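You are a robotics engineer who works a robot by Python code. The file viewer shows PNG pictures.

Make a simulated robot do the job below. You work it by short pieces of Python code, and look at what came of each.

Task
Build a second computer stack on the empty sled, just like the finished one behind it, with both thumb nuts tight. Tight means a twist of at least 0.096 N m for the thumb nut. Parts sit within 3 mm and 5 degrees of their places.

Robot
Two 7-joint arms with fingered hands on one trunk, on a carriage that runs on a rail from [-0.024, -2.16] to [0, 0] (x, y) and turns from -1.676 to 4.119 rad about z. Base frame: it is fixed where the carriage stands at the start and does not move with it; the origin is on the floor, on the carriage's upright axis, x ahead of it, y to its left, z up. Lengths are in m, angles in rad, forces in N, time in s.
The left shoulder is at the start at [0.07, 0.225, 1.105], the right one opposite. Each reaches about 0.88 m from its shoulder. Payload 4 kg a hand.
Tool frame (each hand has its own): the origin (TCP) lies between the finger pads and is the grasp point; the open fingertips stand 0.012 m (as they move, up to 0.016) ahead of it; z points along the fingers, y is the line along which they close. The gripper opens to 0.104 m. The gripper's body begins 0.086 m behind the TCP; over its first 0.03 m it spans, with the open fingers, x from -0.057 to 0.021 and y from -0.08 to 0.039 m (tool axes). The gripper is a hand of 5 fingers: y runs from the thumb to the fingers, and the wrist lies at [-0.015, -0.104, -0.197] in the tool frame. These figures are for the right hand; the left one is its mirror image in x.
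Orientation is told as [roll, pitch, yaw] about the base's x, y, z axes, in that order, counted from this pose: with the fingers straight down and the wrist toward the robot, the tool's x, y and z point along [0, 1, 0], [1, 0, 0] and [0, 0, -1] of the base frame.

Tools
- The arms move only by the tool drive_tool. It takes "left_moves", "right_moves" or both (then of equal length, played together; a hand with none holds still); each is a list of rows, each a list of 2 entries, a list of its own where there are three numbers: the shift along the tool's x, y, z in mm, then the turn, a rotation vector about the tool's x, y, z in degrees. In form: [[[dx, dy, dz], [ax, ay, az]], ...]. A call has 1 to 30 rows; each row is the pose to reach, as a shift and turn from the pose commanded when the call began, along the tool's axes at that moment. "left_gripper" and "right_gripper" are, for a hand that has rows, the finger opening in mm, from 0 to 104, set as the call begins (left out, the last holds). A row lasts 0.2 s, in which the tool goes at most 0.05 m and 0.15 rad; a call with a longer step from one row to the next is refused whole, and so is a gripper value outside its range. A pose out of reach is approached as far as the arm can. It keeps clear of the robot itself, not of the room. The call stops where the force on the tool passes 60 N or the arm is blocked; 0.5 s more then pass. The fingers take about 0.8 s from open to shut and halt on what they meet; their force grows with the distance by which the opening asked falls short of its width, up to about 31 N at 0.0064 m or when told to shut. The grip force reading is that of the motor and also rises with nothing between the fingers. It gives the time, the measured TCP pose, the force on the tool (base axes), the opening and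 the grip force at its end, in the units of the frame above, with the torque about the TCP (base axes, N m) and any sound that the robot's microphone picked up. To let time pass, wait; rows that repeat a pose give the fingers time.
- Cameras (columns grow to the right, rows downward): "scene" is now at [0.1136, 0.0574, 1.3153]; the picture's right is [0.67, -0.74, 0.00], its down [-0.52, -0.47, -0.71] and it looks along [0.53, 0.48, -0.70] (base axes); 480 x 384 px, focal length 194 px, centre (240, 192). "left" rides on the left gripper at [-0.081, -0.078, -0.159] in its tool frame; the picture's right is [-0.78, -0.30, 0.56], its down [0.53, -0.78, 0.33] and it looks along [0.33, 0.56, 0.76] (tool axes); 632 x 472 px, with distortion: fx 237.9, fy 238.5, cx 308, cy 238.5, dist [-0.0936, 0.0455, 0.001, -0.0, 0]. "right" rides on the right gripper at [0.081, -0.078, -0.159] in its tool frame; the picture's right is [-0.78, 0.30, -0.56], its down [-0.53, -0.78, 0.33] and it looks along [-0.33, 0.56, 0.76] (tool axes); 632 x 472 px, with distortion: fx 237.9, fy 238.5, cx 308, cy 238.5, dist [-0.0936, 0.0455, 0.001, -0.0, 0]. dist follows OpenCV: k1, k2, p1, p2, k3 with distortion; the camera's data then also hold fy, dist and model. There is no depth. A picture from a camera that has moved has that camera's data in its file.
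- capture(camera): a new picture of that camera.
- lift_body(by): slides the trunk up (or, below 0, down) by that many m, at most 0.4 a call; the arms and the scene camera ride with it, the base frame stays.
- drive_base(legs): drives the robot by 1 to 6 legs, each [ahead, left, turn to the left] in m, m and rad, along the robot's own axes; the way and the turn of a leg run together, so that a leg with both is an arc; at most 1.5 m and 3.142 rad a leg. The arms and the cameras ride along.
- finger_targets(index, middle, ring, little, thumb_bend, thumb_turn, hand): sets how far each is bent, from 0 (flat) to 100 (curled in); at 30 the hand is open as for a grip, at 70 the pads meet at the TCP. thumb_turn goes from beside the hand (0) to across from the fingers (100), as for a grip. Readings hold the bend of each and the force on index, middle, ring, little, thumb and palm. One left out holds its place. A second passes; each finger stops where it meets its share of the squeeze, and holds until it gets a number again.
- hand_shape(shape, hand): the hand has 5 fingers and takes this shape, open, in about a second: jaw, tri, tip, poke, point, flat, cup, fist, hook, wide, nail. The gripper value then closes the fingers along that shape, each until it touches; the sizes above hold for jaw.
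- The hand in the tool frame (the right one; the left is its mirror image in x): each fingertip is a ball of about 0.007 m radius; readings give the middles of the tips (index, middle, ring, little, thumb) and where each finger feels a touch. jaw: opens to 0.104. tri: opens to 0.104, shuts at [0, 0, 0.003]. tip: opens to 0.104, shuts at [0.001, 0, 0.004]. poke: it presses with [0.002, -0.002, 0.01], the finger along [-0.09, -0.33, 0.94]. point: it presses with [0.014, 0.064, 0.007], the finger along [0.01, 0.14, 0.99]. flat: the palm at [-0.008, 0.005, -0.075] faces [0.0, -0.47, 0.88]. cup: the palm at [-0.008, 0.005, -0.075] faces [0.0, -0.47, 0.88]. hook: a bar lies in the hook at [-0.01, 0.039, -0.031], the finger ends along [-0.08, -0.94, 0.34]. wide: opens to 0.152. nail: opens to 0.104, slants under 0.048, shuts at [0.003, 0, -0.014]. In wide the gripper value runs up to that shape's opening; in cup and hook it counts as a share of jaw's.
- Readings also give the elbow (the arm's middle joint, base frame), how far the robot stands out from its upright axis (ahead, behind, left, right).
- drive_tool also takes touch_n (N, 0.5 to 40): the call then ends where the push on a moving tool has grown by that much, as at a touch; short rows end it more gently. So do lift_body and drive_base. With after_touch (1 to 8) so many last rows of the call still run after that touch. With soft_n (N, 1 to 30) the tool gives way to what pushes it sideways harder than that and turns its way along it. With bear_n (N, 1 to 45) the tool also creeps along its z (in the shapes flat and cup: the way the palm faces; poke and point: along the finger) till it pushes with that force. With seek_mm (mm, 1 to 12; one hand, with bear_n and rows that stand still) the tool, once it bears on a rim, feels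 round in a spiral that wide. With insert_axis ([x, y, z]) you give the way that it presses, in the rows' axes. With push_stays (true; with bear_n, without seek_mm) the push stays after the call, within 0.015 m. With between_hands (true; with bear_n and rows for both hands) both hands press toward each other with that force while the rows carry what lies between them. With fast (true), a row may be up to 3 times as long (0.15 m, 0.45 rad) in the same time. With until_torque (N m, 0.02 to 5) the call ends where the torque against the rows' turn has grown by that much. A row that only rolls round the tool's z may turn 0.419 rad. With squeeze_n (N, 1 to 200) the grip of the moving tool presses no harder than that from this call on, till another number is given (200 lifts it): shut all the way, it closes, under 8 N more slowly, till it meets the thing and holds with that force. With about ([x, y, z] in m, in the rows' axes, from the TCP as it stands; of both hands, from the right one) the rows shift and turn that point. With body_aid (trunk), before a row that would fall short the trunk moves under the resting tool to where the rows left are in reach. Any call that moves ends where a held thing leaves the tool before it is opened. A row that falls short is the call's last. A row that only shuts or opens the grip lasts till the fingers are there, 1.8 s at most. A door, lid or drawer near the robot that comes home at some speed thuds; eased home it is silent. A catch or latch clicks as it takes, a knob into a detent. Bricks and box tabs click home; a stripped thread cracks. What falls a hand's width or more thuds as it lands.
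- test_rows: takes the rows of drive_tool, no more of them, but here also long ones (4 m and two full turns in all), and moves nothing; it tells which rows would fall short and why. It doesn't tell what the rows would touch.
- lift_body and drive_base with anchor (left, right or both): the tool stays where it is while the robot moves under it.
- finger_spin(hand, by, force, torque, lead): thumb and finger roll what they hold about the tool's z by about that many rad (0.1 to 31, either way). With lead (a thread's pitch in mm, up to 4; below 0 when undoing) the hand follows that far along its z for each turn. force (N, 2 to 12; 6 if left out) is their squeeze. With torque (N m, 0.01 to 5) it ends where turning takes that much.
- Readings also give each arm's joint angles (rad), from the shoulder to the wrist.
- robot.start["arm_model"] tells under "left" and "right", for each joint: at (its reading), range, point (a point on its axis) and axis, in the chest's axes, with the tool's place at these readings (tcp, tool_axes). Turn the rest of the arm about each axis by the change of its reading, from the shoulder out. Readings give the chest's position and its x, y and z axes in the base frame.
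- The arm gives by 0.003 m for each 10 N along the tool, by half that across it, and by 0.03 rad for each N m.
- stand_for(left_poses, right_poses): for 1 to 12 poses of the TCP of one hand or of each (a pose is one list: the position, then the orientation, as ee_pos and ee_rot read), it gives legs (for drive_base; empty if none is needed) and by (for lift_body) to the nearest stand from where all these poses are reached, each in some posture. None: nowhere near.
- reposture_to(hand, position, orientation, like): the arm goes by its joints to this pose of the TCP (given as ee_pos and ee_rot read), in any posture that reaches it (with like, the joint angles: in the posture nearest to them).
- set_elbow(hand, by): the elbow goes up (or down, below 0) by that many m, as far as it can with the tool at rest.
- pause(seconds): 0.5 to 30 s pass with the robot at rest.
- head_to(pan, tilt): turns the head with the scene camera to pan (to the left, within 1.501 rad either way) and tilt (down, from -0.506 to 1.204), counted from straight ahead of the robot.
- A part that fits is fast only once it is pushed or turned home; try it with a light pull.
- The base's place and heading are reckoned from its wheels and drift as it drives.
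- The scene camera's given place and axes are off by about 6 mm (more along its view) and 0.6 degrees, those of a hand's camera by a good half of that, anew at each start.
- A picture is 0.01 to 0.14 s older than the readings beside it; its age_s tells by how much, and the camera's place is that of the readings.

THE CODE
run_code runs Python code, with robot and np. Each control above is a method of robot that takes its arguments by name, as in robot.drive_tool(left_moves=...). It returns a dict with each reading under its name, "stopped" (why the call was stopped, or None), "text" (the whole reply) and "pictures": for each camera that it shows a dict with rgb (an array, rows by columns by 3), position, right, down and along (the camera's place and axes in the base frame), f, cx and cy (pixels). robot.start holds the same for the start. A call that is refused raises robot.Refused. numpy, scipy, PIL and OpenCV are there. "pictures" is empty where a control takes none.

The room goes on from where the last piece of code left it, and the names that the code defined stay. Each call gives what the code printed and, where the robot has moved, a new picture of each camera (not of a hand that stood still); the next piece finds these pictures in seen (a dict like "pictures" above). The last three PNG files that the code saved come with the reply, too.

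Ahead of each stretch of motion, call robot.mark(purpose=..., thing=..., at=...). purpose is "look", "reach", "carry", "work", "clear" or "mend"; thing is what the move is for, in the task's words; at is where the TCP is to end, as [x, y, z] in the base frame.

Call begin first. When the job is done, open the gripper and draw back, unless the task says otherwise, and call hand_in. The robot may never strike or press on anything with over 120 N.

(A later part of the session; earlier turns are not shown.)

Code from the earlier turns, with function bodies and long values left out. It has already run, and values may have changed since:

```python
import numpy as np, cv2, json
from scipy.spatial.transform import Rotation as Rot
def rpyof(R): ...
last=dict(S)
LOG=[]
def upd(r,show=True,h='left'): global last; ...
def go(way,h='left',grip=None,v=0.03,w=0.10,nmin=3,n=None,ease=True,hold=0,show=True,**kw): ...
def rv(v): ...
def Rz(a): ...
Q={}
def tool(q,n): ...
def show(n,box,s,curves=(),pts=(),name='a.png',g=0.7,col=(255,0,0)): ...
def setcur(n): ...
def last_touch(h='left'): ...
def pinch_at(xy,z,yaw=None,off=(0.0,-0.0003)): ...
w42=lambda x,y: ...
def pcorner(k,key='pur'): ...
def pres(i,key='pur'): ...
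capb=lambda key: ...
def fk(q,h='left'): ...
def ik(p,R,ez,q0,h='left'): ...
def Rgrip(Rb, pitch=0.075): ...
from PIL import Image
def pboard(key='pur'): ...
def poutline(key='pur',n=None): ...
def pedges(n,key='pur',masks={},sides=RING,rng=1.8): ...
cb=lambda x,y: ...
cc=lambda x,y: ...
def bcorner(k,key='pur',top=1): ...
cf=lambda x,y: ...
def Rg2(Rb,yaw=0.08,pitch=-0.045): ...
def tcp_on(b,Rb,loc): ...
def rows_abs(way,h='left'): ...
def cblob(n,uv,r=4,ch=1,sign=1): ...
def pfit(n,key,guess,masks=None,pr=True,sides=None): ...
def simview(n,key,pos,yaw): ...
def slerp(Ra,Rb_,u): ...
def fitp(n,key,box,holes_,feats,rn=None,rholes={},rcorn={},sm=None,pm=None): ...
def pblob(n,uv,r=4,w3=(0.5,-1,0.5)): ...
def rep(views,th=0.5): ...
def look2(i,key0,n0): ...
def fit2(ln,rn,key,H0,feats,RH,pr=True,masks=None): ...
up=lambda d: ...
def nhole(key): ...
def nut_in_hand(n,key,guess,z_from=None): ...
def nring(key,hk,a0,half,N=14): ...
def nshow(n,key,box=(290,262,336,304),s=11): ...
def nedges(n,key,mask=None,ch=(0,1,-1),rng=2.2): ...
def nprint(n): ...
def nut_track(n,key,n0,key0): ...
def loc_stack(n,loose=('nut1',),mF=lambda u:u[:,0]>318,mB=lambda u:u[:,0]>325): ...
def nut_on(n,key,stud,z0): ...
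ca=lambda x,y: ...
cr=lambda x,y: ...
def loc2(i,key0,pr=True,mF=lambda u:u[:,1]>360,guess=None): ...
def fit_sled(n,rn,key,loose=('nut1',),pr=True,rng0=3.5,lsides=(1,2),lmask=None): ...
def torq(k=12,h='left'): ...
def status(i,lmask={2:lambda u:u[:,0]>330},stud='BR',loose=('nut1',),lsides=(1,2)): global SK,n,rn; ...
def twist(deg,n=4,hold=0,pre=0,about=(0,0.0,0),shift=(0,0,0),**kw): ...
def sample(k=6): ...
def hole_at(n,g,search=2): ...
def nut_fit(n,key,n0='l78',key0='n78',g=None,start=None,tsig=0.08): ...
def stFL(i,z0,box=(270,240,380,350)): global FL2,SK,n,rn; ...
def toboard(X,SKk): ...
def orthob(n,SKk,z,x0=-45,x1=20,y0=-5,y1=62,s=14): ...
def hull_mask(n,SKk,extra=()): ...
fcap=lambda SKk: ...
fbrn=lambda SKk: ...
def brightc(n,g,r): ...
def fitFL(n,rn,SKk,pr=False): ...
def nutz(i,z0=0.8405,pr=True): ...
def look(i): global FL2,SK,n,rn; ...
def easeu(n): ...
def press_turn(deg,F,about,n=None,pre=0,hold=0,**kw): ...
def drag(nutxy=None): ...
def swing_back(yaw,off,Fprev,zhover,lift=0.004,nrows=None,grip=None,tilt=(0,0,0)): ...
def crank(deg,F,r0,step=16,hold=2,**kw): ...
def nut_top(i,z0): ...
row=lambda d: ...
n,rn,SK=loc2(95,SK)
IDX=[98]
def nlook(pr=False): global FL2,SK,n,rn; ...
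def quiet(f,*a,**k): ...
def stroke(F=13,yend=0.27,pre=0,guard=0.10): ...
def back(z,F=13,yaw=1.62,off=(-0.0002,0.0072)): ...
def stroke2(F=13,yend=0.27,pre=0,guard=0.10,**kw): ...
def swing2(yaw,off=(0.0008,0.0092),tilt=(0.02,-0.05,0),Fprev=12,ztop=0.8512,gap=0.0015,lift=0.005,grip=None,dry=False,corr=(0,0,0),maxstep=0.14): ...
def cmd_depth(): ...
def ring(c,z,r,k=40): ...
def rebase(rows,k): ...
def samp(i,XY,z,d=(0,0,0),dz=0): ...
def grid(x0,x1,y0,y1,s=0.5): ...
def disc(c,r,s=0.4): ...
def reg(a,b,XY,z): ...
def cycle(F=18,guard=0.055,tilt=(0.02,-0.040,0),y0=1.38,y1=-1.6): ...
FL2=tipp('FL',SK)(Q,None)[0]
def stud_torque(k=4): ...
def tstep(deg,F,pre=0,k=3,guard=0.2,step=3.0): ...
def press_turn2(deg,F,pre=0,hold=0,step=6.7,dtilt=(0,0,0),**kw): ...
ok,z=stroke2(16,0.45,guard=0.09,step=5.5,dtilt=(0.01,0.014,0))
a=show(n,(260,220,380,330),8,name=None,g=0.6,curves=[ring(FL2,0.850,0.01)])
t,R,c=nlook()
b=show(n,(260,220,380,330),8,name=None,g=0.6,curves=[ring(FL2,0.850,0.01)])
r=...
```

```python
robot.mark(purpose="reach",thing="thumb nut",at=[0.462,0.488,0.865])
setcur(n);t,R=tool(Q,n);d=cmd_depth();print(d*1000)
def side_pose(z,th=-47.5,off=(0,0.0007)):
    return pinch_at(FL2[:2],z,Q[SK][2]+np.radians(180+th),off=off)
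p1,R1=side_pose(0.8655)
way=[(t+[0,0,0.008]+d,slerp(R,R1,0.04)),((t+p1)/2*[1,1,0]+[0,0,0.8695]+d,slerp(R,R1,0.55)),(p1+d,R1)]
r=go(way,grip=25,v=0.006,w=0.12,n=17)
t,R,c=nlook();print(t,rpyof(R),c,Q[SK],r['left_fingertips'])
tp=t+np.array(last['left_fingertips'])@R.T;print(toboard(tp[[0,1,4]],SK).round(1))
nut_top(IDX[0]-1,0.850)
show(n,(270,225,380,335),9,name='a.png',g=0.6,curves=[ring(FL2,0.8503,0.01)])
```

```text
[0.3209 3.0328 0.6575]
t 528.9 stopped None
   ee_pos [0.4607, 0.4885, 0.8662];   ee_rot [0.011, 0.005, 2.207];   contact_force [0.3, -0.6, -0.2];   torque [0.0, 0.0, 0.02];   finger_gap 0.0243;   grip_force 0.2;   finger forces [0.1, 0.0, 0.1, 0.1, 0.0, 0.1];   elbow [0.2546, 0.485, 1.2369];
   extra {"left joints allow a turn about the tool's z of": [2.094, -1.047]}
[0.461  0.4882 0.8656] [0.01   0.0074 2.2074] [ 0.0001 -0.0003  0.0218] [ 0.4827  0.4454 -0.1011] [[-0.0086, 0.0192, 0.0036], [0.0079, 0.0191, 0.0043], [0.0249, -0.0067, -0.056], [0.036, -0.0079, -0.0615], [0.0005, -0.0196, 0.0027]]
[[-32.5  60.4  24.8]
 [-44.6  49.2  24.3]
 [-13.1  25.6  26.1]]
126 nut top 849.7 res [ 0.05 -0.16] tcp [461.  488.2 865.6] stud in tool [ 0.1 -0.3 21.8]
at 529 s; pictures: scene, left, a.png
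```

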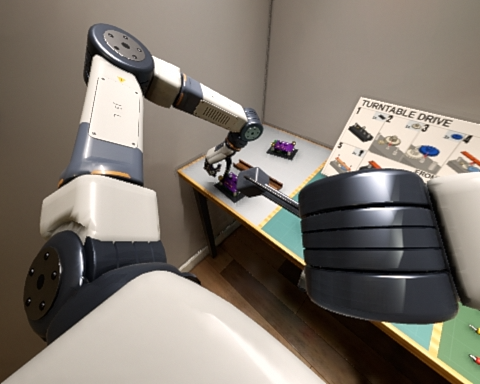

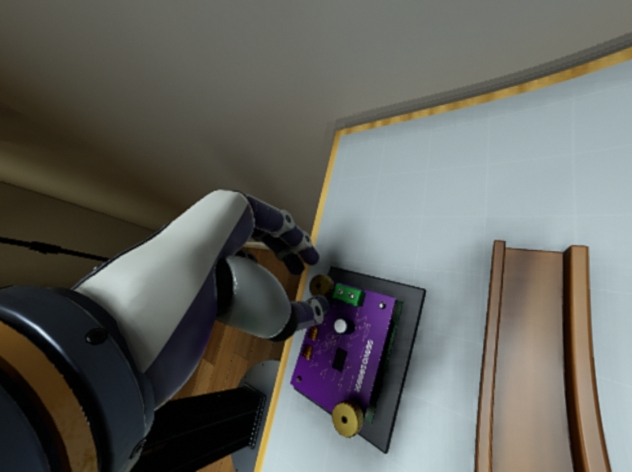

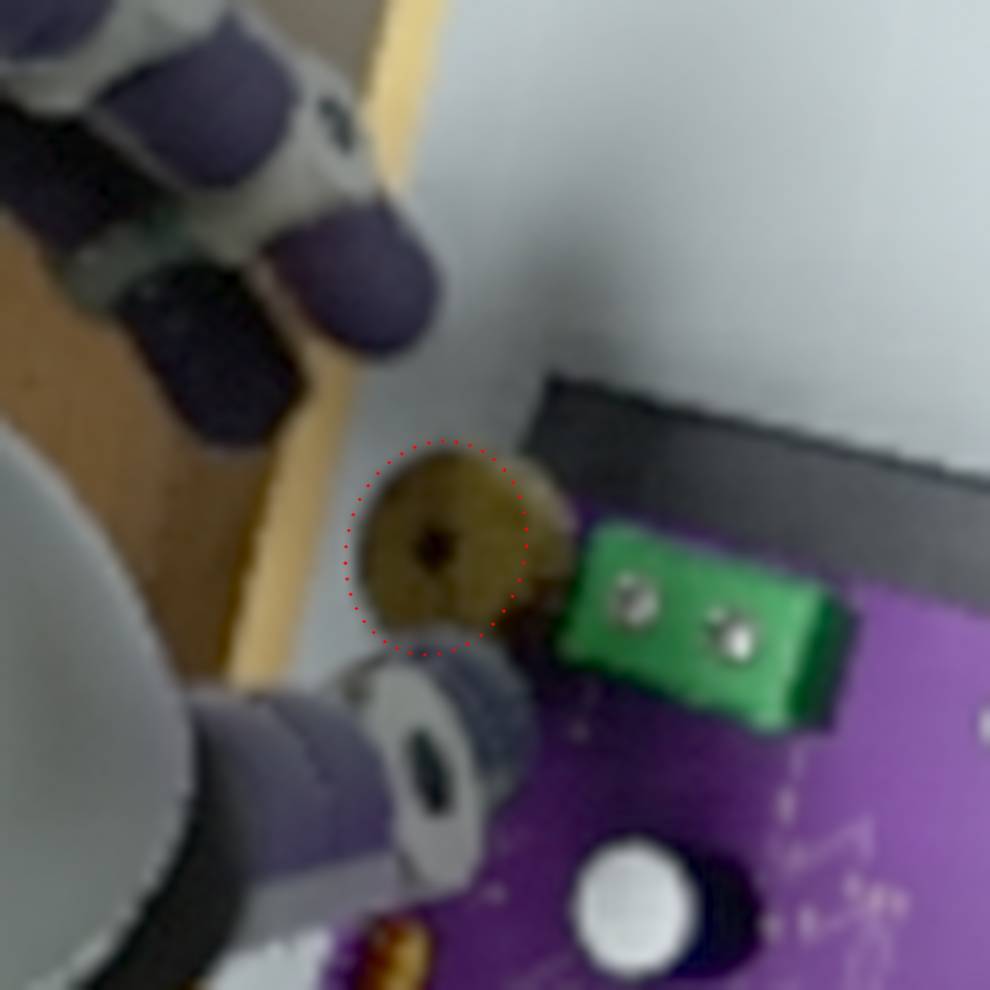

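```python
robot.mark(purpose="reach",thing="thumb nut",at=[0.4612,0.488,0.851])
setcur(n)
p1,R1=side_pose(0.8508,th=-48.5,off=(0,0.0003))
r=go([(p1,R1)],n=6,touch_n=2.5)
t,R,c=nlook();print(t,rpyof(R),c,Q[SK],r['left_fingertips'],last_touch())
tp=t+np.array(last['left_fingertips'])@R.T;print(toboard(tp[[0,1,4]],SK).round(1))
show(n,(270,225,380,335),9,name='a.png',g=0.55,curves=[ring(FL2,0.8499,0.01)])
```

```text
t 530.4 stopped None
   ee_pos [0.4617, 0.4884, 0.8518];   ee_rot [-0.004, -0.006, 2.188];   contact_force [-0.3, -0.5, -0.2];   torque [0.0, 0.01, 0.02];   finger_gap 0.0243;   grip_force 0.0;   finger forces [0.0, 0.0, 0.0, 0.1, 0.1, 0.0];   elbow [0.2629, 0.4819, 1.2302];
   extra {"left joints allow a turn about the tool's z of": [6.283, -0.873]}
[0.462  0.4879 0.85  ] [-0.0048 -0.0035  2.1881] [0.0008 0.0006 0.0061] [ 0.4826  0.4456 -0.1038] [[-0.0086, 0.0192, 0.0036], [0.0079, 0.0191, 0.0043], [0.0249, -0.0067, -0.056], [0.036, -0.0079, -0.0615], [0.0005, -0.0196, 0.0027]] None
[[-31.1  60.1   9.5]
 [-43.4  49.1   8.7]
 [-12.3  24.9  10.2]]
at 530 s; pictures: scene, left, a.png
```

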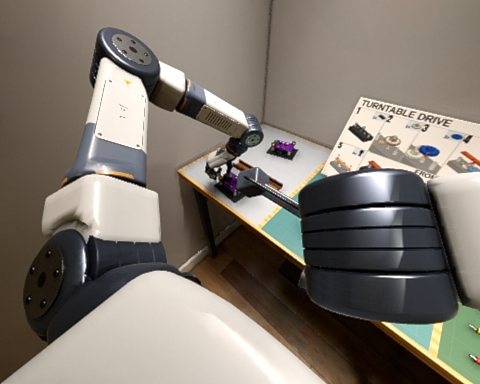

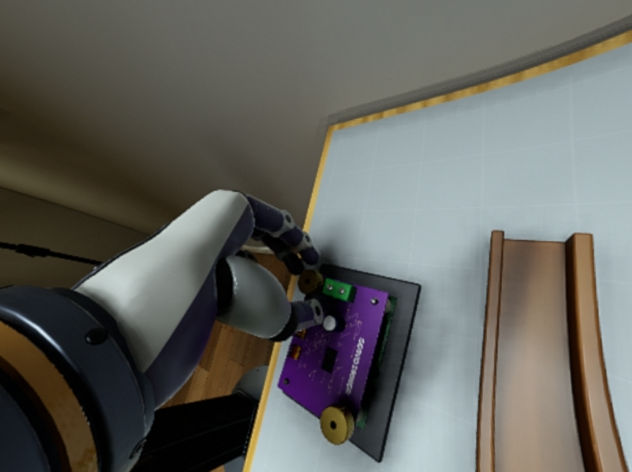

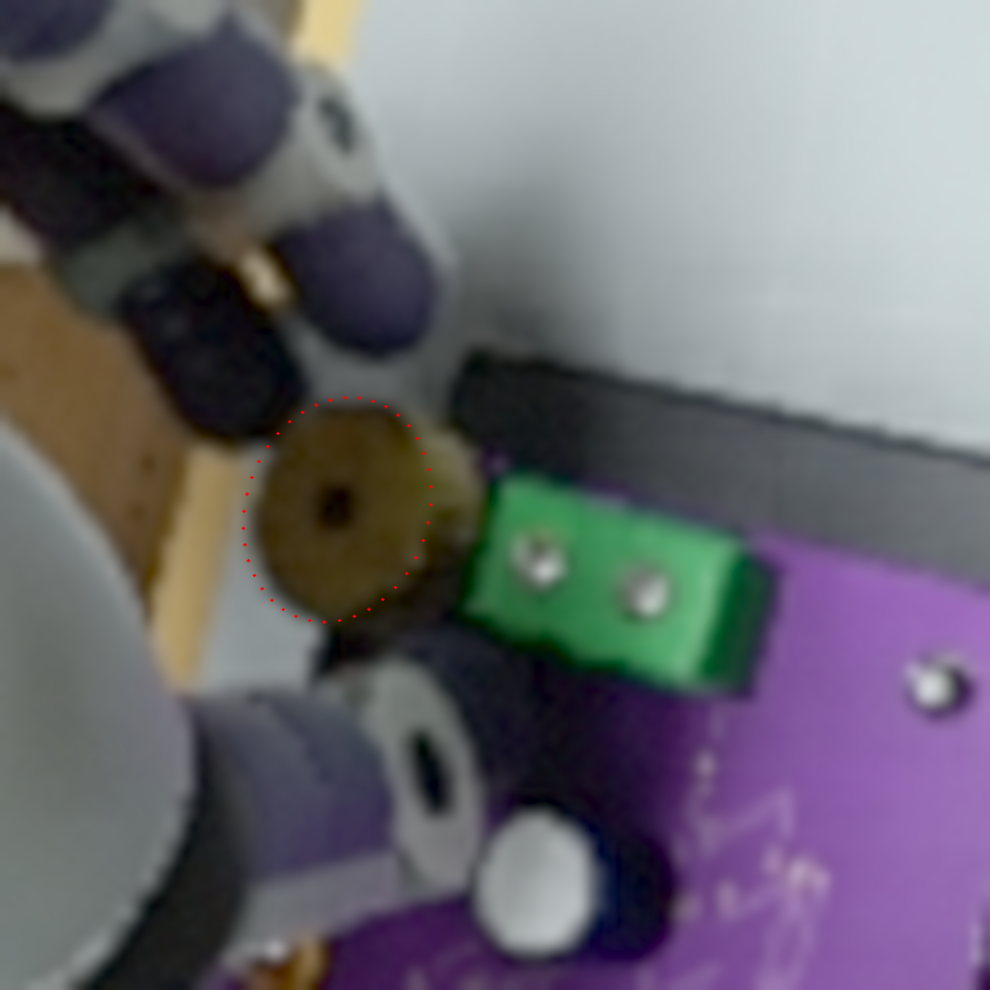

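```python
robot.mark(purpose="work",thing="thumb nut",at=[0.4615,0.488,0.850])
r=upd(robot.drive_tool(left_moves=[[[0.4,0,0],[0,0,0]]]*5,left_gripper=0,squeeze_n=7.5))
def gripinfo():
    t,R,c=nlook();tc=last_touch() or [None]*5
    print('tcp',t.round(4),rpyof(R).round(3),'stud',(c*1000).round(1),'sled',(Q[SK]*1000).round(1))
    tp=t+np.array(last['left_fingertips'])@R.T
    for j in (0,1,4):
        b=toboard(tp[j],SK);d=b[:2]-[-25.9,39.9]
        s=f'  finger{j} tip {b.round(1)} R={np.linalg.norm(d):.1f} th={np.degrees(np.arctan2(d[1],d[0])):.0f} f={last["left_finger forces"][j]}'
        if tc[j] is not None:
            b=toboard(t+R@np.array(tc[j]),SK);d=b[:2]-[-25.9,39.9];s+=f' | touch {b.round(1)} R={np.linalg.norm(d):.1f} th={np.degrees(np.arctan2(d[1],d[0])):.0f}'
        print(s)
gripinfo()
```

```text
t 532.0 stopped None
   ee_pos [0.4609, 0.4872, 0.851];   ee_rot [-0.004, -0.006, 2.189];   contact_force [0.5, -0.1, 0.3];   torque [0.01, 0.0, 0.01];   finger_gap 0.0124;   grip_force 4.9;   finger forces [1.7, 2.2, 0.0, 0.0, 5.5, 0.1];   elbow [0.2599, 0.4802, 1.2284];
   extra {'left_mean force': [0.45, -0.78, 0.0], 'left_touch': [[-0.0071, 0.0084, 0.0039], [0.0072, 0.0074, 0.004], None, None, [0.0003, -0.0093, 0.0034]], 'right_mean force': [0.14, -0.08, -0.19], "left joints allow a turn about the tool's z of": [6.283, -0.873]}
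tcp [0.4616 0.4872 0.8503] [-0.006 -0.004  2.189] stud [-0.1  0.7  6.5] sled [ 483.   445.6 -102.5]
  finger0 tip [-27.1  55.9   9.2] R=16.0 th=94 f=1.7 | touch [-25.7  50.2   9.5] R=10.3 th=89
  finger1 tip [-40.6  42.5   9.6] R=14.9 th=170 f=2.2 | touch [-35.8  40.1   9.3] R=9.9 th=179
  finger4 tip [-14.5  28.5  10.1] R=16.1 th=-45 f=5.5 | touch [-19.6  32.1   9.9] R=10.1 th=-51
at 532 s; pictures: scene, left
```

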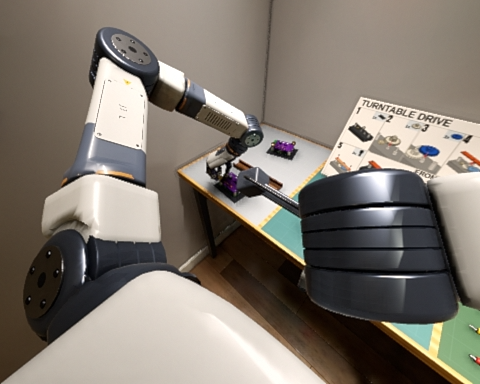

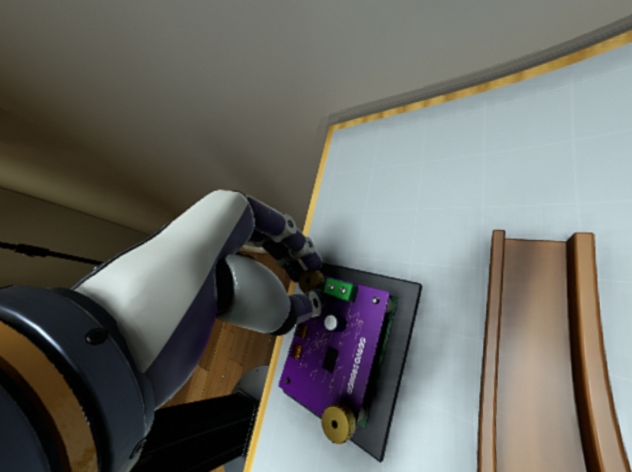

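```python
r=twist(10,n=4,pre=3,hold=1,about=(0,0.0005,0),left_gripper=0,squeeze_n=19)
gripinfo()
o=sample(3)
```

```text
t 534.0 stopped None
   ee_pos [0.4614, 0.4872, 0.851];   ee_rot [0.0, -0.005, 2.018];   contact_force [-0.9, -2.7, -0.2];   torque [-0.01, 0.02, 0.07];   finger_gap 0.0108;   grip_force 18.7;   finger forces [7.5, 12.4, 0.0, 0.1, 17.9, 0.0];   elbow [0.2548, 0.4851, 1.234];
   extra {'left_touch': [[-0.006, 0.0086, 0.0029], [0.0058, 0.008, 0.0039], None, None, [-0.0013, -0.0088, 0.0025]], "left joints allow a turn about the tool's z of": [6.283, -1.047]}
[[-0.0091, 0.0112, 0.0035], [0.0092, 0.0106, 0.0046]] [-0.0025, -0.0133, 0.0034]
tcp [0.4616 0.4875 0.8505] [-0.001 -0.005  2.018] stud [-0.   1.1  6.6] sled [ 482.5  446.1 -108. ]
  finger0 tip [-23.5  53.2  10. ] R=13.6 th=80 f=7.5 | touch [-24.7  49.4  10.6] R=9.6 th=83
  finger1 tip [-38.7  43.1   8.9] R=13.2 th=166 f=12.4 | touch [-34.5  42.7   9.6] R=9.0 th=162
  finger4 tip [-16.2  28.9  10. ] R=14.7 th=-48 f=17.9 | touch [-19.6  32.1  10.9] R=10.0 th=-51
534.5 [0.0, -0.01, 0.1] [-0.09, -2.05, -0.16] [8.3, 13.0, 0.0, 0.1, 18.2, 0.0] 19.1 2.02 None
535.0 [-0.02, 0.0, 0.07] [0.01, -0.91, 0.12] [8.5, 13.0, 0.1, 0.0, 18.6, 0.0] 18.7 2.02 None
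535.5 [-0.05, 0.03, 0.08] [0.2, -1.0, -0.16] [8.5, 13.3, 0.1, 0.0, 19.0, 0.0] 18.9 2.02 None
mean torque 0.083 sd 0.012
at 536 s; pictures: scene, left
```

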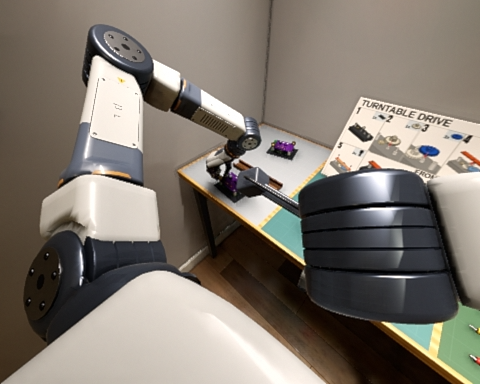

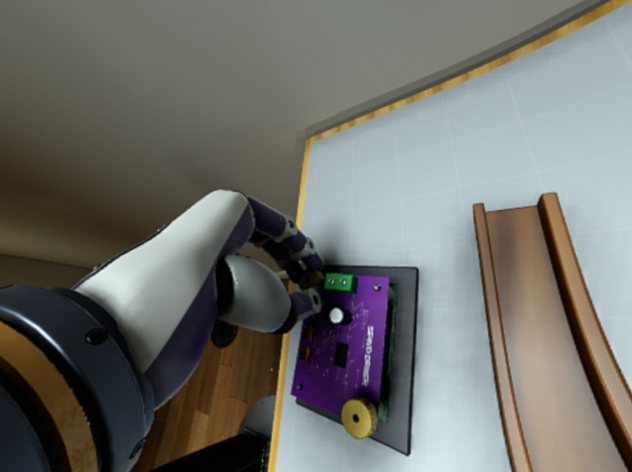

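```python
r=twist(7,n=3,hold=1,about=(0,0.0005,0))
gripinfo()
o=sample(4)
```

```text
t 536.5 stopped None
   ee_pos [0.4622, 0.4867, 0.851];   ee_rot [-0.001, -0.004, 1.896];   contact_force [1.6, -1.6, -0.2];   torque [-0.06, -0.01, 0.13];   finger_gap 0.0105;   grip_force 19.5;   finger forces [9.5, 13.8, 0.0, 0.0, 22.6, 0.1];   elbow [0.2457, 0.4878, 1.2354];
   extra {'left_touch': [[-0.0076, 0.009, 0.0045], [0.0059, 0.0077, 0.0027], None, None, [-0.0005, -0.0097, 0.0045]], "left joints allow a turn about the tool's z of": [6.283, -1.222]}
[[-0.0092, 0.0128, 0.004], [0.0087, 0.0111, 0.0033]] [-0.0025, -0.0133, 0.0034]
tcp [0.4614 0.4872 0.85  ] [ 0.001 -0.003  1.896] stud [-0.5  1.2  6.1] sled [ 482.8  446.  -111.3]
  finger0 tip [-22.9  54.    9. ] R=14.4 th=78 f=9.5 | touch [-22.7  49.9   8.5] R=10.5 th=73
  finger1 tip [-38.4  44.9   9.7] R=13.5 th=158 f=13.8 | touch [-34.4  43.   10.3] R=9.1 th=160
  finger4 tip [-17.9  27.5   9.5] R=14.7 th=-57 f=22.6 | touch [-21.3  30.    8.5] R=11.0 th=-65
537.0 [-0.03, 0.04, 0.17] [0.65, -1.44, 0.04] [10.0, 14.4, 0.0, 0.0, 22.9, 0.1] 18.7 1.898 None
537.5 [-0.02, -0.05, 0.13] [0.13, -0.82, -0.29] [10.1, 14.4, 0.1, 0.1, 23.1, 0.0] 19.2 1.898 None
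538.0 [0.02, -0.04, 0.2] [0.51, -0.8, 0.22] [9.7, 15.1, 0.1, 0.1, 24.1, 0.0] 18.8 1.9 None
538.5 [-0.01, 0.0, 0.2] [0.63, -1.01, 0.02] [9.8, 15.1, 0.0, 0.0, 24.1, 0.0] 18.5 1.9 None
mean torque 0.175 sd 0.029
at 539 s; pictures: scene, left
```

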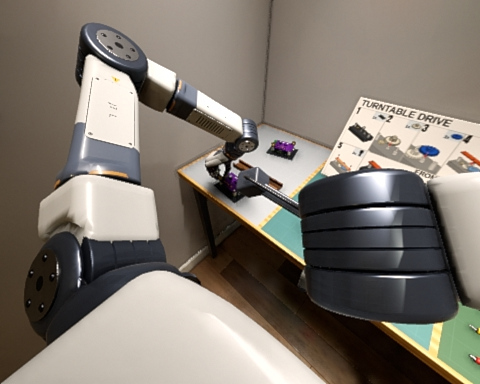

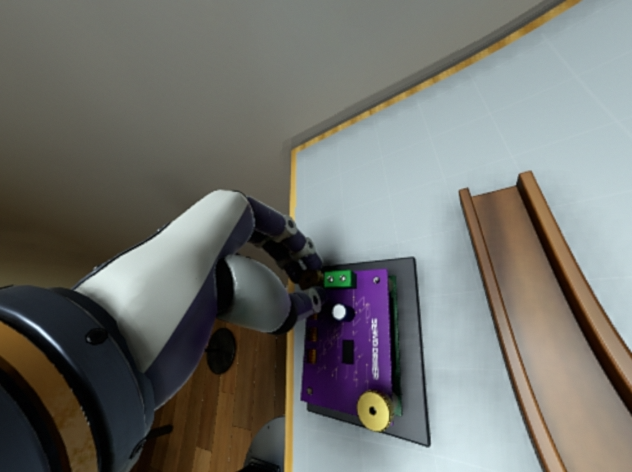

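```python
for r in LOG[-10:]:
    tc=r.get('left_touch')
    print(r['time_s'],r['left_torque'][2],np.array(r['left_finger forces'])[[0,1,4]],r['left_grip_force'],[(np.array(tc[j])*1000).round(1).tolist() for j in (0,1,4)],(np.array(r['left_fingertips'][4])*1000).round(1))
for a,b in ((-9,-5),(-5,None)):
    print([np.mean([r['left_touch'][j] for r in LOG[a:b]],0).round(5)*1000 for j in (0,1,4)])
print('BR:')
for r in LOG:
    if 305.8<r['time_s']<313: print(r['time_s'],r['left_torque'][2],np.array(r['left_finger forces'])[[0,1,4]],r['left_grip_force'],r['left_touch'][4])
t,R,c=nlook()
hd=np.array([[-20.7,20.5,8],[-28.3,20.5,8],[-20.7,10,8],[-28.3,10,8]])/1000@Rz(Q[SK][2]).T+[Q[SK][0],Q[SK][1],0.8373]
print('header corner in tool',((hd[0]-t)@R*1000).round(1))
show(n,(280,255,360,345),11,name='a.png',g=0.45,pts=[hd])
```

```text
532.0 0.01 [1.7 2.2 5.5] 4.9 [[-7.1, 8.4, 3.9], [7.2, 7.4, 4.0], [0.3, -9.3, 3.4]] [ -1.2 -15.3   3.2]
534.0 0.07 [ 7.5 12.4 17.9] 18.7 [[-6.0, 8.6, 2.9], [5.8, 8.0, 3.9], [-1.3, -8.8, 2.5]] [ -2.5 -13.3   3.4]
534.5 0.1 [ 8.3 13.  18.2] 19.1 [[-5.6, 9.6, 2.8], [5.8, 9.1, 4.1], [-0.8, -8.6, 3.8]] [ -2.5 -13.3   3.4]
535.0 0.07 [ 8.5 13.  18.6] 18.7 [[-6.1, 8.5, 2.6], [5.4, 9.5, 3.6], [-1.3, -10.0, 3.2]] [ -2.5 -13.3   3.4]
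535.5 0.08 [ 8.5 13.3 19. ] 18.9 [[-6.2, 9.9, 3.1], [6.3, 9.3, 4.4], [0.3, -9.2, 3.0]] [ -2.5 -13.3   3.4]
536.5 0.13 [ 9.5 13.8 22.6] 19.5 [[-7.6, 9.0, 4.5], [5.9, 7.7, 2.7], [-0.5, -9.7, 4.5]] [ -2.5 -13.3   3.4]
537.0 0.17 [10.  14.4 22.9] 18.7 [[-6.0, 8.3, 4.0], [6.6, 9.4, 2.9], [-1.0, -10.0, 4.0]] [ -2.5 -13.3   3.4]
537.5 0.13 [10.1 14.4 23.1] 19.2 [[-5.0, 9.4, 4.8], [6.4, 8.9, 2.6], [-2.1, -10.7, 4.3]] [ -2.5 -13.3   3.4]
538.0 0.2 [ 9.7 15.1 24.1] 18.8 [[-5.5, 8.3, 4.4], [5.5, 9.0, 3.1], [0.2, -11.1, 4.7]] [ -2.5 -13.3   3.4]
538.5 0.2 [ 9.8 15.1 24.1] 18.5 [[-6.1, 9.3, 4.0], [5.6, 8.5, 2.9], [-0.1, -11.7, 3.4]] [ -2.5 -13.3   3.4]
[array([-5.98,  9.15,  2.85]), array([5.82, 8.98, 4.  ]), array([-0.78, -9.15,  3.12])]
[array([-6.04,  8.86,  4.34]), array([6.  , 8.7 , 2.84]), array([ -0.7 , -10.64,   4.18])]
BR:
305.9 0.0 [15.5 14.  18.3] 19.7 [-0.0004, -0.0089, 0.0025]
306.5 0.03 [17.5 16.1 19. ] 20.0 [-0.0003, -0.0088, 0.0033]
307.0 0.07 [17.5 16.  19.1] 19.8 [0.0003, -0.0084, 0.0028]
308.7 0.11 [15.7 14.5 19.4] 20.3 [-0.003, -0.0091, 0.0033]
309.2 0.13 [14.8 13.7 19.2] 20.2 [-0.0023, -0.01, 0.0029]
309.7 0.12 [15.  15.3 20.4] 20.4 [-0.0033, -0.0105, 0.0032]
310.2 0.14 [14.5 15.7 20.9] 20.0 [-0.0018, -0.0098, 0.0031]
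311.2 0.21 [14.4 16.3 21.7] 19.8 [-0.0014, -0.0102, 0.0036]
311.7 0.2 [14.3 16.1 21.8] 20.3 [-0.0002, -0.0097, 0.0034]
312.2 0.19 [14.3 16.1 21.9] 19.9 [-0.0009, -0.0107, 0.0026]
header corner in tool [  3.2 -18.5   4.6]
at 539 s; pictures: a.png
```

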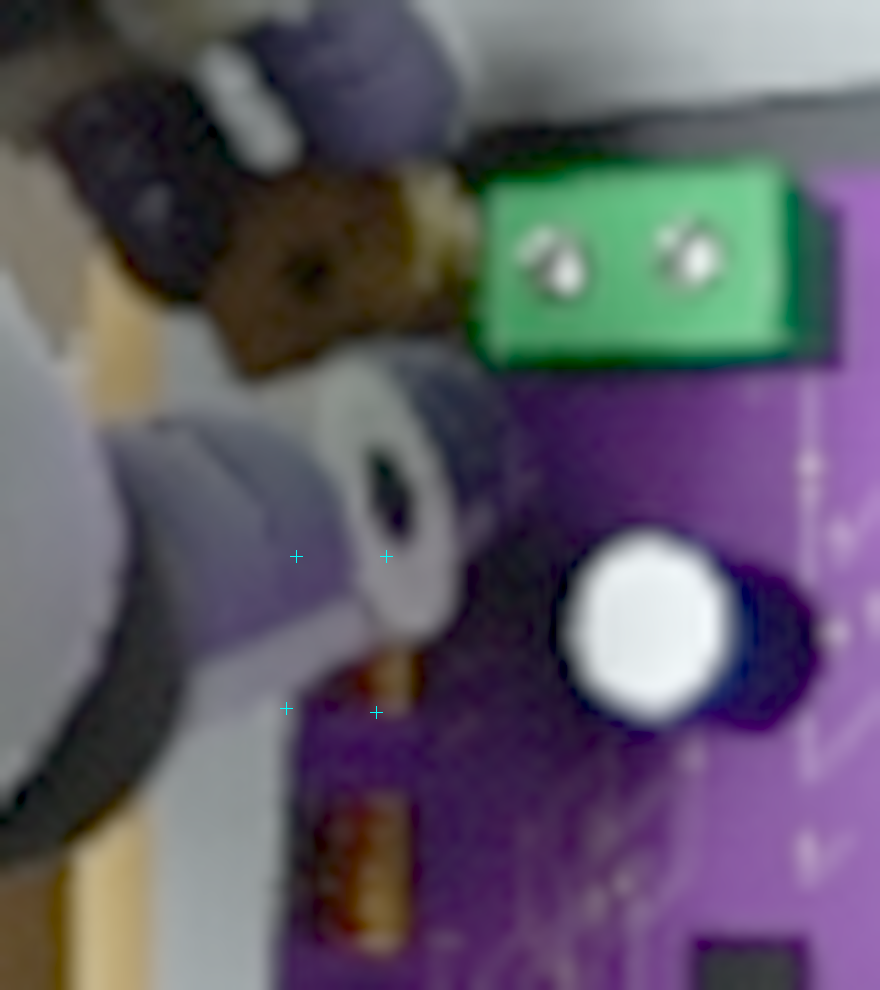

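```python
robot.mark(purpose="clear",thing="thumb nut",at=[0.462,0.487,0.875])
r=twist(-6,n=2,about=(0,0.0005,0),left_gripper=0,squeeze_n=5)
rows=[[[0,0,0],[0,0,-4]],[[0,0,-2],[0,0,-6]],[[0,0,-8],[0,0,-6]],[[0,0,-17],[0,0,-6]],[[0,0,-25],[0,0,-6]]]
r=upd(robot.drive_tool(left_moves=rows,left_gripper=21,squeeze_n=200))
t,R,c=nlook();print(t,rpyof(R),c,Q[SK]);nut_top(IDX[0]-1,0.850)
```

```text
t 539.4 stopped None
   ee_pos [0.4615, 0.4866, 0.8512];   ee_rot [-0.004, -0.008, 2.001];   contact_force [1.1, 0.7, -0.2];   torque [-0.02, 0.01, 0.07];   finger_gap 0.0117;   grip_force 6.1;   finger forces [5.0, 7.7, 0.1, 0.0, 14.4, 0.0];   elbow [0.2513, 0.4864, 1.2353];
   extra {'left_touch': [[-0.0054, 0.0101, 0.0038], [0.0061, 0.0089, 0.0049], None, None, [0.0004, -0.0103, 0.0041]], "left joints allow a turn about the tool's z of": [6.283, -1.222]}
[[-0.0092, 0.0128, 0.004], [0.0089, 0.0122, 0.0035]] [0.0, -0.0141, 0.0033]
t 541.0 stopped None
   ee_pos [0.4616, 0.4887, 0.8771];   ee_rot [-0.004, -0.006, 2.106];   contact_force [-0.4, 0.3, -0.3];   torque [-0.03, -0.03, -0.03];   finger_gap 0.0182;   grip_force 0.1;   finger forces [0.1, 0.0, 0.1, 0.1, 0.0, 0.0];   elbow [0.2497, 0.4849, 1.2426];
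   extra {"left joints allow a turn about the tool's z of": [2.094, -1.047]}
[0.4619 0.4883 0.875 ] [-0.0027 -0.0044  2.1058] [-0.0007  0.0006  0.0311] [ 0.4835  0.4469 -0.1095]
132 nut top 849.9 res [-0.07  0.2 ] tcp [461.9 488.3 875. ] stud in tool [-0.7  0.6 31.1]
at 541 s; pictures: scene, left
```

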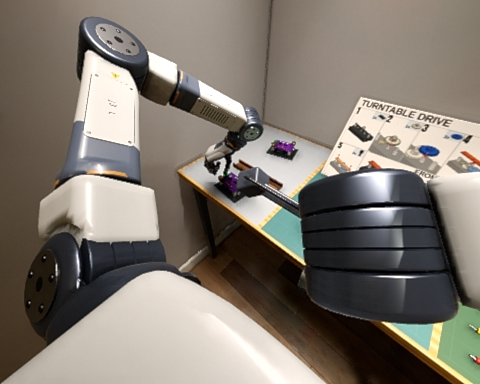

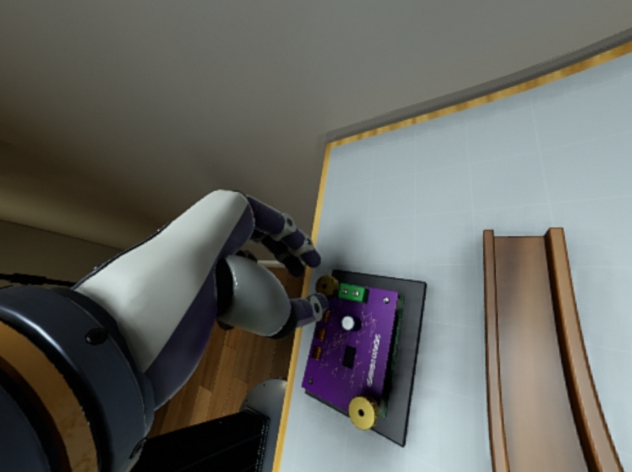

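```python
robot.mark(purpose="work",thing="thumb nut",at=[0.4618,0.4893,0.851])
setcur(n)
p1,R1=side_pose(0.8510,th=-48.5,off=(0.0003,0.0005))
r=go([(p1+[0,0,0.011],R1),(p1,R1)],n=8,grip=25,touch_n=2.5)
t,R,c=nlook();print(t,rpyof(R),c,Q[SK],last_touch())
if r['stopped'] is None and np.linalg.norm(c[:2]-[0,0.0006])<0.0016 and abs(t[2]-0.8505)<0.0013:
    r=upd(robot.drive_tool(left_moves=[[[float(c[0]*700),float((c[1]-0.0007)*700),0],[0,0,0]]]*5,left_gripper=0,squeeze_n=7.5))
    gripinfo()
```

```text
t 543.0 stopped None
   ee_pos [0.4616, 0.4869, 0.8538];   ee_rot [0.001, -0.002, 2.187];   contact_force [-0.2, 0.5, 0.4];   torque [0.0, 0.0, 0.0];   finger_gap 0.0217;   grip_force 0.1;   finger forces [0.0, 0.0, 0.1, 0.0, 0.1, 0.0];   elbow [0.2616, 0.4837, 1.2301];
   extra {"left joints allow a turn about the tool's z of": [2.094, -1.047]}
[0.462  0.4876 0.852 ] [ 0.0004 -0.0018  2.187 ] [-0.0002  0.0005  0.0081] [ 0.4832  0.4457 -0.1094] None
at 543 s; pictures: scene, left
```

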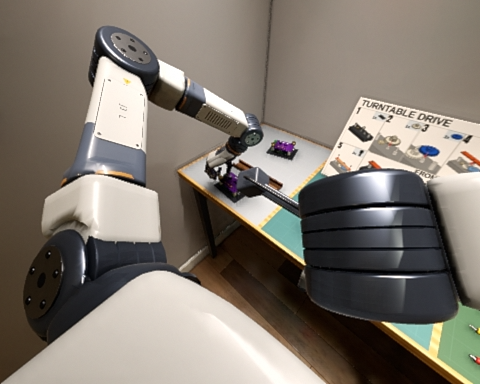

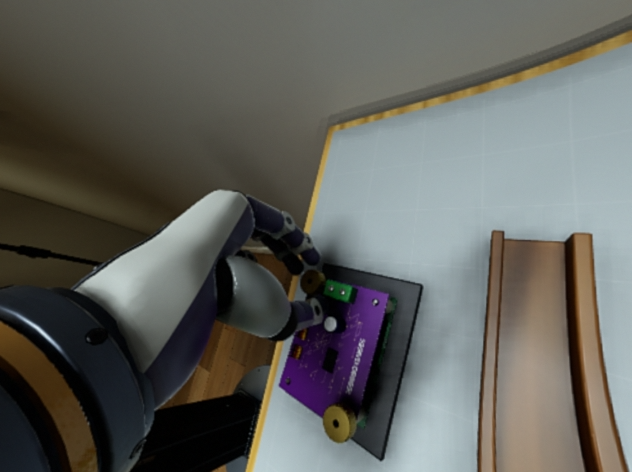

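```python
r=upd(robot.drive_tool(left_moves=[[[0,0,1.9],[0,0,0]]]*6,left_gripper=0,squeeze_n=7.5))
gripinfo()
```

```text
t 544.7 stopped None
   ee_pos [0.4612, 0.4879, 0.8504];   ee_rot [0.001, -0.002, 2.187];   contact_force [0.7, 0.5, 0.3];   torque [0.01, 0.0, -0.03];   finger_gap 0.0086;   grip_force 6.4;   finger forces [4.7, 2.9, 0.1, 0.0, 6.8, 0.0];   elbow [0.2607, 0.4814, 1.2331];
   extra {'left_mean force': [-0.05, 0.9, 0.58], 'left_touch': [[-0.0072, 0.0085, 0.0053], [0.0061, 0.0075, 0.0041], None, None, [-0.0001, -0.01, 0.0031]], 'right_mean force': [0.01, -0.16, -0.02], "left joints allow a turn about the tool's z of": [6.283, -1.047]}
tcp [0.4614 0.488  0.85  ] [ 0.001 -0.001  2.188] stud [-0.   0.4  6.1] sled [ 482.5  445.9 -108.4]
  finger0 tip [-26.9  54.9   8. ] R=15.0 th=94 f=4.7 | touch [-25.9  50.7   7.7] R=10.8 th=90
  finger1 tip [-40.8  43.1   9.3] R=15.2 th=168 f=2.9 | touch [-35.2  41.1   8.9] R=9.3 th=172
  finger4 tip [-15.6  28.6   9.8] R=15.2 th=-48 f=6.8 | touch [-18.9  32.2   9.9] R=10.4 th=-48
at 545 s; pictures: scene, left
```

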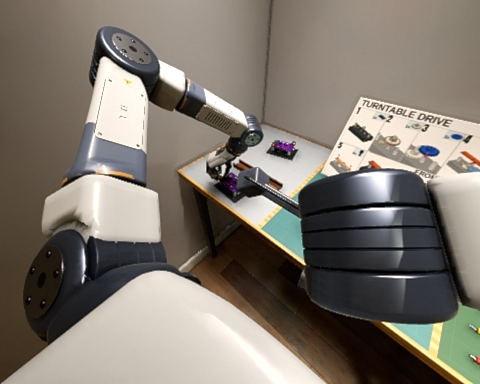

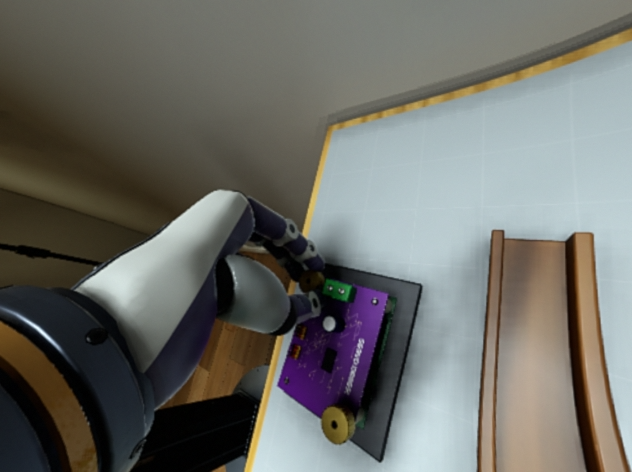

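```python
r=twist(10,n=4,pre=3,hold=1,about=(0,0.0004,0),left_gripper=0,squeeze_n=19)
gripinfo()
o=sample(4)
print([np.mean([r['left_touch'][j] for r in LOG[-5:]],0).round(5)*1000 for j in (0,1,4)])
```

```text
t 546.8 stopped None
   ee_pos [0.4616, 0.488, 0.85];   ee_rot [0.0, -0.006, 2.017];   contact_force [0.8, -1.6, 0.4];   torque [0.01, 0.0, 0.07];   finger_gap 0.008;   grip_force 19.1;   finger forces [11.6, 12.2, 0.0, 0.1, 18.8, 0.0];   elbow [0.2523, 0.4873, 1.2351];
   extra {'left_touch': [[-0.0067, 0.0083, 0.0054], [0.0055, 0.0078, 0.0031], None, None, [-0.0008, -0.0092, 0.0027]], "left joints allow a turn about the tool's z of": [6.283, -1.222]}
[[-0.0089, 0.011, 0.0049], [0.0098, 0.011, 0.0038]] [-0.002, -0.0138, 0.0026]
tcp [0.462  0.4878 0.85  ] [ 0.001 -0.003  2.017] stud [0.4 0.4 6.1] sled [ 482.8  445.6 -109.8]
  finger0 tip [-23.5  53.7   8.1] R=14.0 th=80 f=11.6 | touch [-24.   50.3   7.6] R=10.6 th=80
  finger1 tip [-39.4  43.9   9.2] R=14.1 th=164 f=12.2 | touch [-34.1  43.4   9.9] R=8.9 th=157
  finger4 tip [-16.3  29.   10.4] R=14.5 th=-49 f=18.8 | touch [-19.7  32.3  10.3] R=9.8 th=-51
547.3 [-0.02, -0.05, 0.07] [0.75, -0.36, 0.48] [11.6, 12.5, 0.0, 0.1, 18.8, 0.1] 18.6 2.017 None
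547.8 [0.04, -0.02, 0.07] [0.02, -0.34, 0.58] [11.4, 13.0, 0.1, 0.0, 19.3, 0.0] 19.2 2.017 None
548.3 [0.02, 0.02, 0.15] [1.31, -0.32, 0.5] [11.5, 13.0, 0.1, 0.1, 19.5, 0.0] 19.0 2.017 None
548.9 [0.04, -0.01, 0.1] [1.62, -0.52, 0.0] [11.7, 12.8, 0.1, 0.0, 20.5, 0.0] 19.1 2.017 None
mean torque 0.098 sd 0.033
[array([-6.4 ,  8.18,  5.14]), array([6.78, 8.08, 3.42]), array([ 0.12, -9.32,  2.82])]
at 549 s; pictures: scene, left
```

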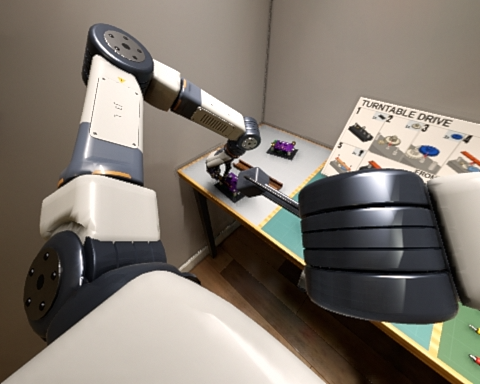

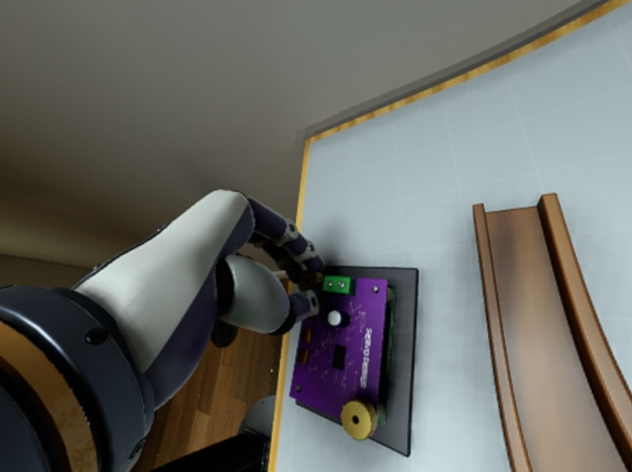

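```python
r=twist(4,n=2,hold=1,about=(0,0.0004,0))
gripinfo()
o=sample(5)
print([np.mean([r['left_touch'][j] for r in LOG[-6:]],0).round(5)*1000 for j in (0,1,4)])
t,R=tool(Q,n)
hd=np.array([[-20.7,20.5,8]])/1000@Rz(Q[SK][2]).T+[Q[SK][0],Q[SK][1],0.8373]
print('header corner in tool',((hd[0]-t)@R*1000).round(1),last['left_fingertips'][4])
```

```text
t 549.5 stopped None
   ee_pos [0.4623, 0.4869, 0.8512];   ee_rot [-0.002, -0.005, 1.951];   contact_force [0.5, -0.5, 2.0];   torque [-0.01, -0.01, 0.17];   finger_gap 0.008;   grip_force 19.1;   finger forces [11.4, 13.2, 0.1, 0.0, 23.3, 0.0];   elbow [0.2483, 0.49, 1.2371];
   extra {'left_touch': [[-0.0073, 0.0076, 0.005], [0.0061, 0.0079, 0.0029], None, None, [0.001, -0.0113, 0.0042]], "left joints allow a turn about the tool's z of": [6.283, -1.222]}
[[-0.0089, 0.011, 0.0049], [0.01, 0.012, 0.0032]] [0.0006, -0.0138, 0.0031]
tcp [0.4622 0.4875 0.8499] [-0.001 -0.002  1.952] stud [0.3 0.7 6.1] sled [ 483.   445.6 -111.1]
  finger0 tip [-22.7  53.3   8.1] R=13.8 th=76 f=11.4 | touch [-22.5  49.6   8. ] R=10.2 th=70
  finger1 tip [-39.8  45.2   9.8] R=14.9 th=159 f=13.2 | touch [-34.4  43.5  10.1] R=9.2 th=157
  finger4 tip [-19.3  27.    9.8] R=14.5 th=-63 f=23.3 | touch [-20.8  29.    8.7] R=12.0 th=-65
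550.0 [-0.02, -0.02, 0.18] [1.11, -0.32, 2.12] [11.5, 13.5, 0.1, 0.0, 23.3, 0.0] 18.4 1.947 None
550.5 [-0.04, -0.03, 0.16] [0.59, -0.03, 2.52] [11.4, 13.7, 0.1, 0.0, 23.4, 0.0] 19.2 1.947 None
551.0 [0.01, -0.03, 0.18] [0.76, 0.4, 2.15] [11.5, 13.7, 0.0, 0.1, 23.3, 0.0] 19.0 1.947 None
551.5 [-0.02, 0.0, 0.2] [1.25, 0.56, 2.58] [11.4, 14.2, 0.0, 0.0, 23.6, 0.0] 19.0 1.95 None
552.1 [-0.03, -0.08, 0.21] [0.32, -0.34, 2.92] [11.5, 14.1, 0.1, 0.0, 23.6, 0.0] 19.1 1.95 None
mean torque 0.186 sd 0.017
[array([-7.13,  7.97,  5.07]), array([6.18, 7.77, 3.13]), array([  0.88, -10.83,   3.87])]
header corner in tool [  4.9 -18.8   4.6] [0.0006, -0.0138, 0.0031]
at 552 s; pictures: scene, left
```

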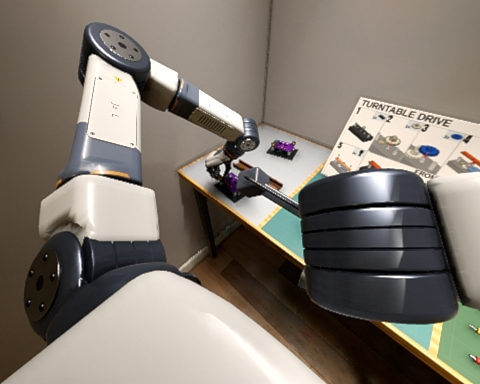

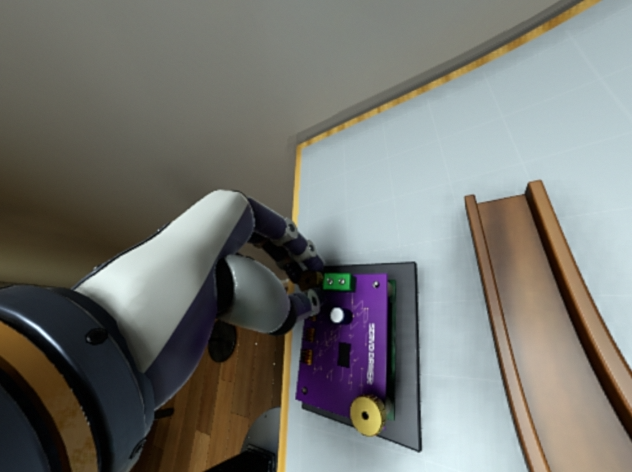

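```python
robot.mark(purpose="mend",thing="thumb nut",at=[0.4618,0.4875,0.852])
r=twist(-9,n=3,about=(0,0.0004,0),left_gripper=0,squeeze_n=5)
rows=[[[0,0,0],[0,0,-3]],[[0,0,-1.0],[0.8,0,-5.2]],[[0,0,-1.5],[1.5,0,-5.2]],[[0,0,-1.5],[1.5,0,-5.2]]]
r=upd(robot.drive_tool(left_moves=rows,left_gripper=21,squeeze_n=200))
gripinfo()
```

```text
t 553.1 stopped None
   ee_pos [0.4621, 0.4872, 0.8512];   ee_rot [0.005, -0.002, 2.099];   contact_force [3.2, 1.0, 2.6];   torque [0.03, -0.03, 0.03];   finger_gap 0.0088;   grip_force 6.0;   finger forces [6.0, 4.7, 0.0, 0.0, 8.0, 0.0];   elbow [0.2559, 0.4828, 1.234];
   extra {'left_touch': [[-0.005, 0.0082, 0.0054], [0.0049, 0.0087, 0.004], None, None, [0.0017, -0.011, 0.0027]], "left joints allow a turn about the tool's z of": [6.283, -1.047]}
[[-0.0094, 0.0117, 0.0049], [0.0094, 0.0116, 0.0041]] [0.0006, -0.0146, 0.0028]
t 554.5 stopped None
   ee_pos [0.4623, 0.4864, 0.8508];   ee_rot [0.0, 0.027, 2.189];   contact_force [0.5, 0.6, -0.4];   torque [0.0, -0.01, 0.04];   finger_gap 0.0194;   grip_force 0.0;   finger forces [0.1, 0.0, 0.0, 0.0, 0.0, 0.0];   elbow [0.2578, 0.4829, 1.2278];
   extra {"left joints allow a turn about the tool's z of": [6.283, -1.047]}
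tcp [0.4623 0.4869 0.8502] [0.    0.028 2.189] stud [-0.1  1.4  6.3] sled [ 482.9  445.4 -110.3]
  finger0 tip [-30.7  57.9   8.8] R=18.7 th=105 f=0.1
  finger1 tip [-44.3  46.2   9. ] R=19.4 th=161 f=0.0
  finger4 tip [-12.9  25.5  11.2] R=19.4 th=-48 f=0.0
at 554 s; pictures: scene, left
```

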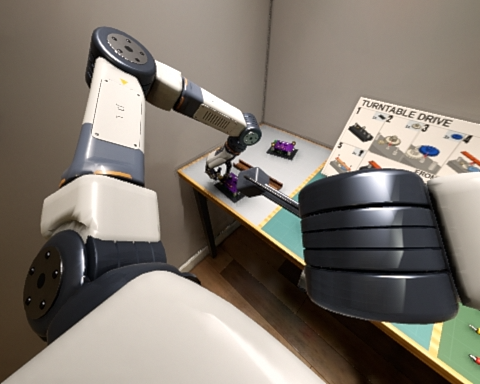

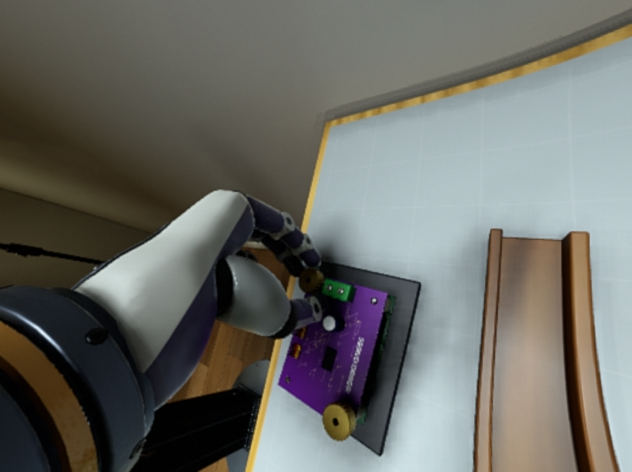

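```python
robot.mark(purpose="work",thing="thumb nut",at=[0.4618,0.4875,0.8515])
r=upd(robot.drive_tool(left_moves=[[[0,0.7,-1.3],[0,0,-0.5]]]*6,left_gripper=0,squeeze_n=7.5))
gripinfo()
```

```text
t 556.1 stopped None
   ee_pos [0.463, 0.4876, 0.853];   ee_rot [0.0, 0.027, 2.198];   contact_force [0.9, -1.8, 1.0];   torque [0.01, -0.02, 0.01];   finger_gap 0.0113;   grip_force 7.5;   finger forces [3.4, 3.3, 0.0, 0.0, 8.7, 0.0];   elbow [0.255, 0.4846, 1.2324];
   extra {'left_mean force': [0.96, -1.88, 0.17], 'left_touch': [[-0.0071, 0.0091, 0.004], [0.0047, 0.0086, 0.0037], None, None, [-0.0003, -0.0094, 0.0031]], 'right_mean force': [-0.21, 0.31, -0.11], "left joints allow a turn about the tool's z of": [6.283, -1.047]}
tcp [0.4626 0.488  0.851 ] [0.    0.028 2.198] stud [-0.2  0.9  7.2] sled [ 483.7  446.2 -110.4]
  finger0 tip [-28.3  54.4  10.4] R=14.7 th=99 f=3.4 | touch [-26.3  50.6   9.8] R=10.7 th=92
  finger1 tip [-40.1  43.2  10.2] R=14.6 th=167 f=3.3 | touch [-34.7  42.3  10.1] R=9.1 th=165
  finger4 tip [-15.8  28.5  11.2] R=15.3 th=-49 f=8.7 | touch [-18.9  32.4  11.2] R=10.3 th=-47
at 556 s; pictures: scene, left
```

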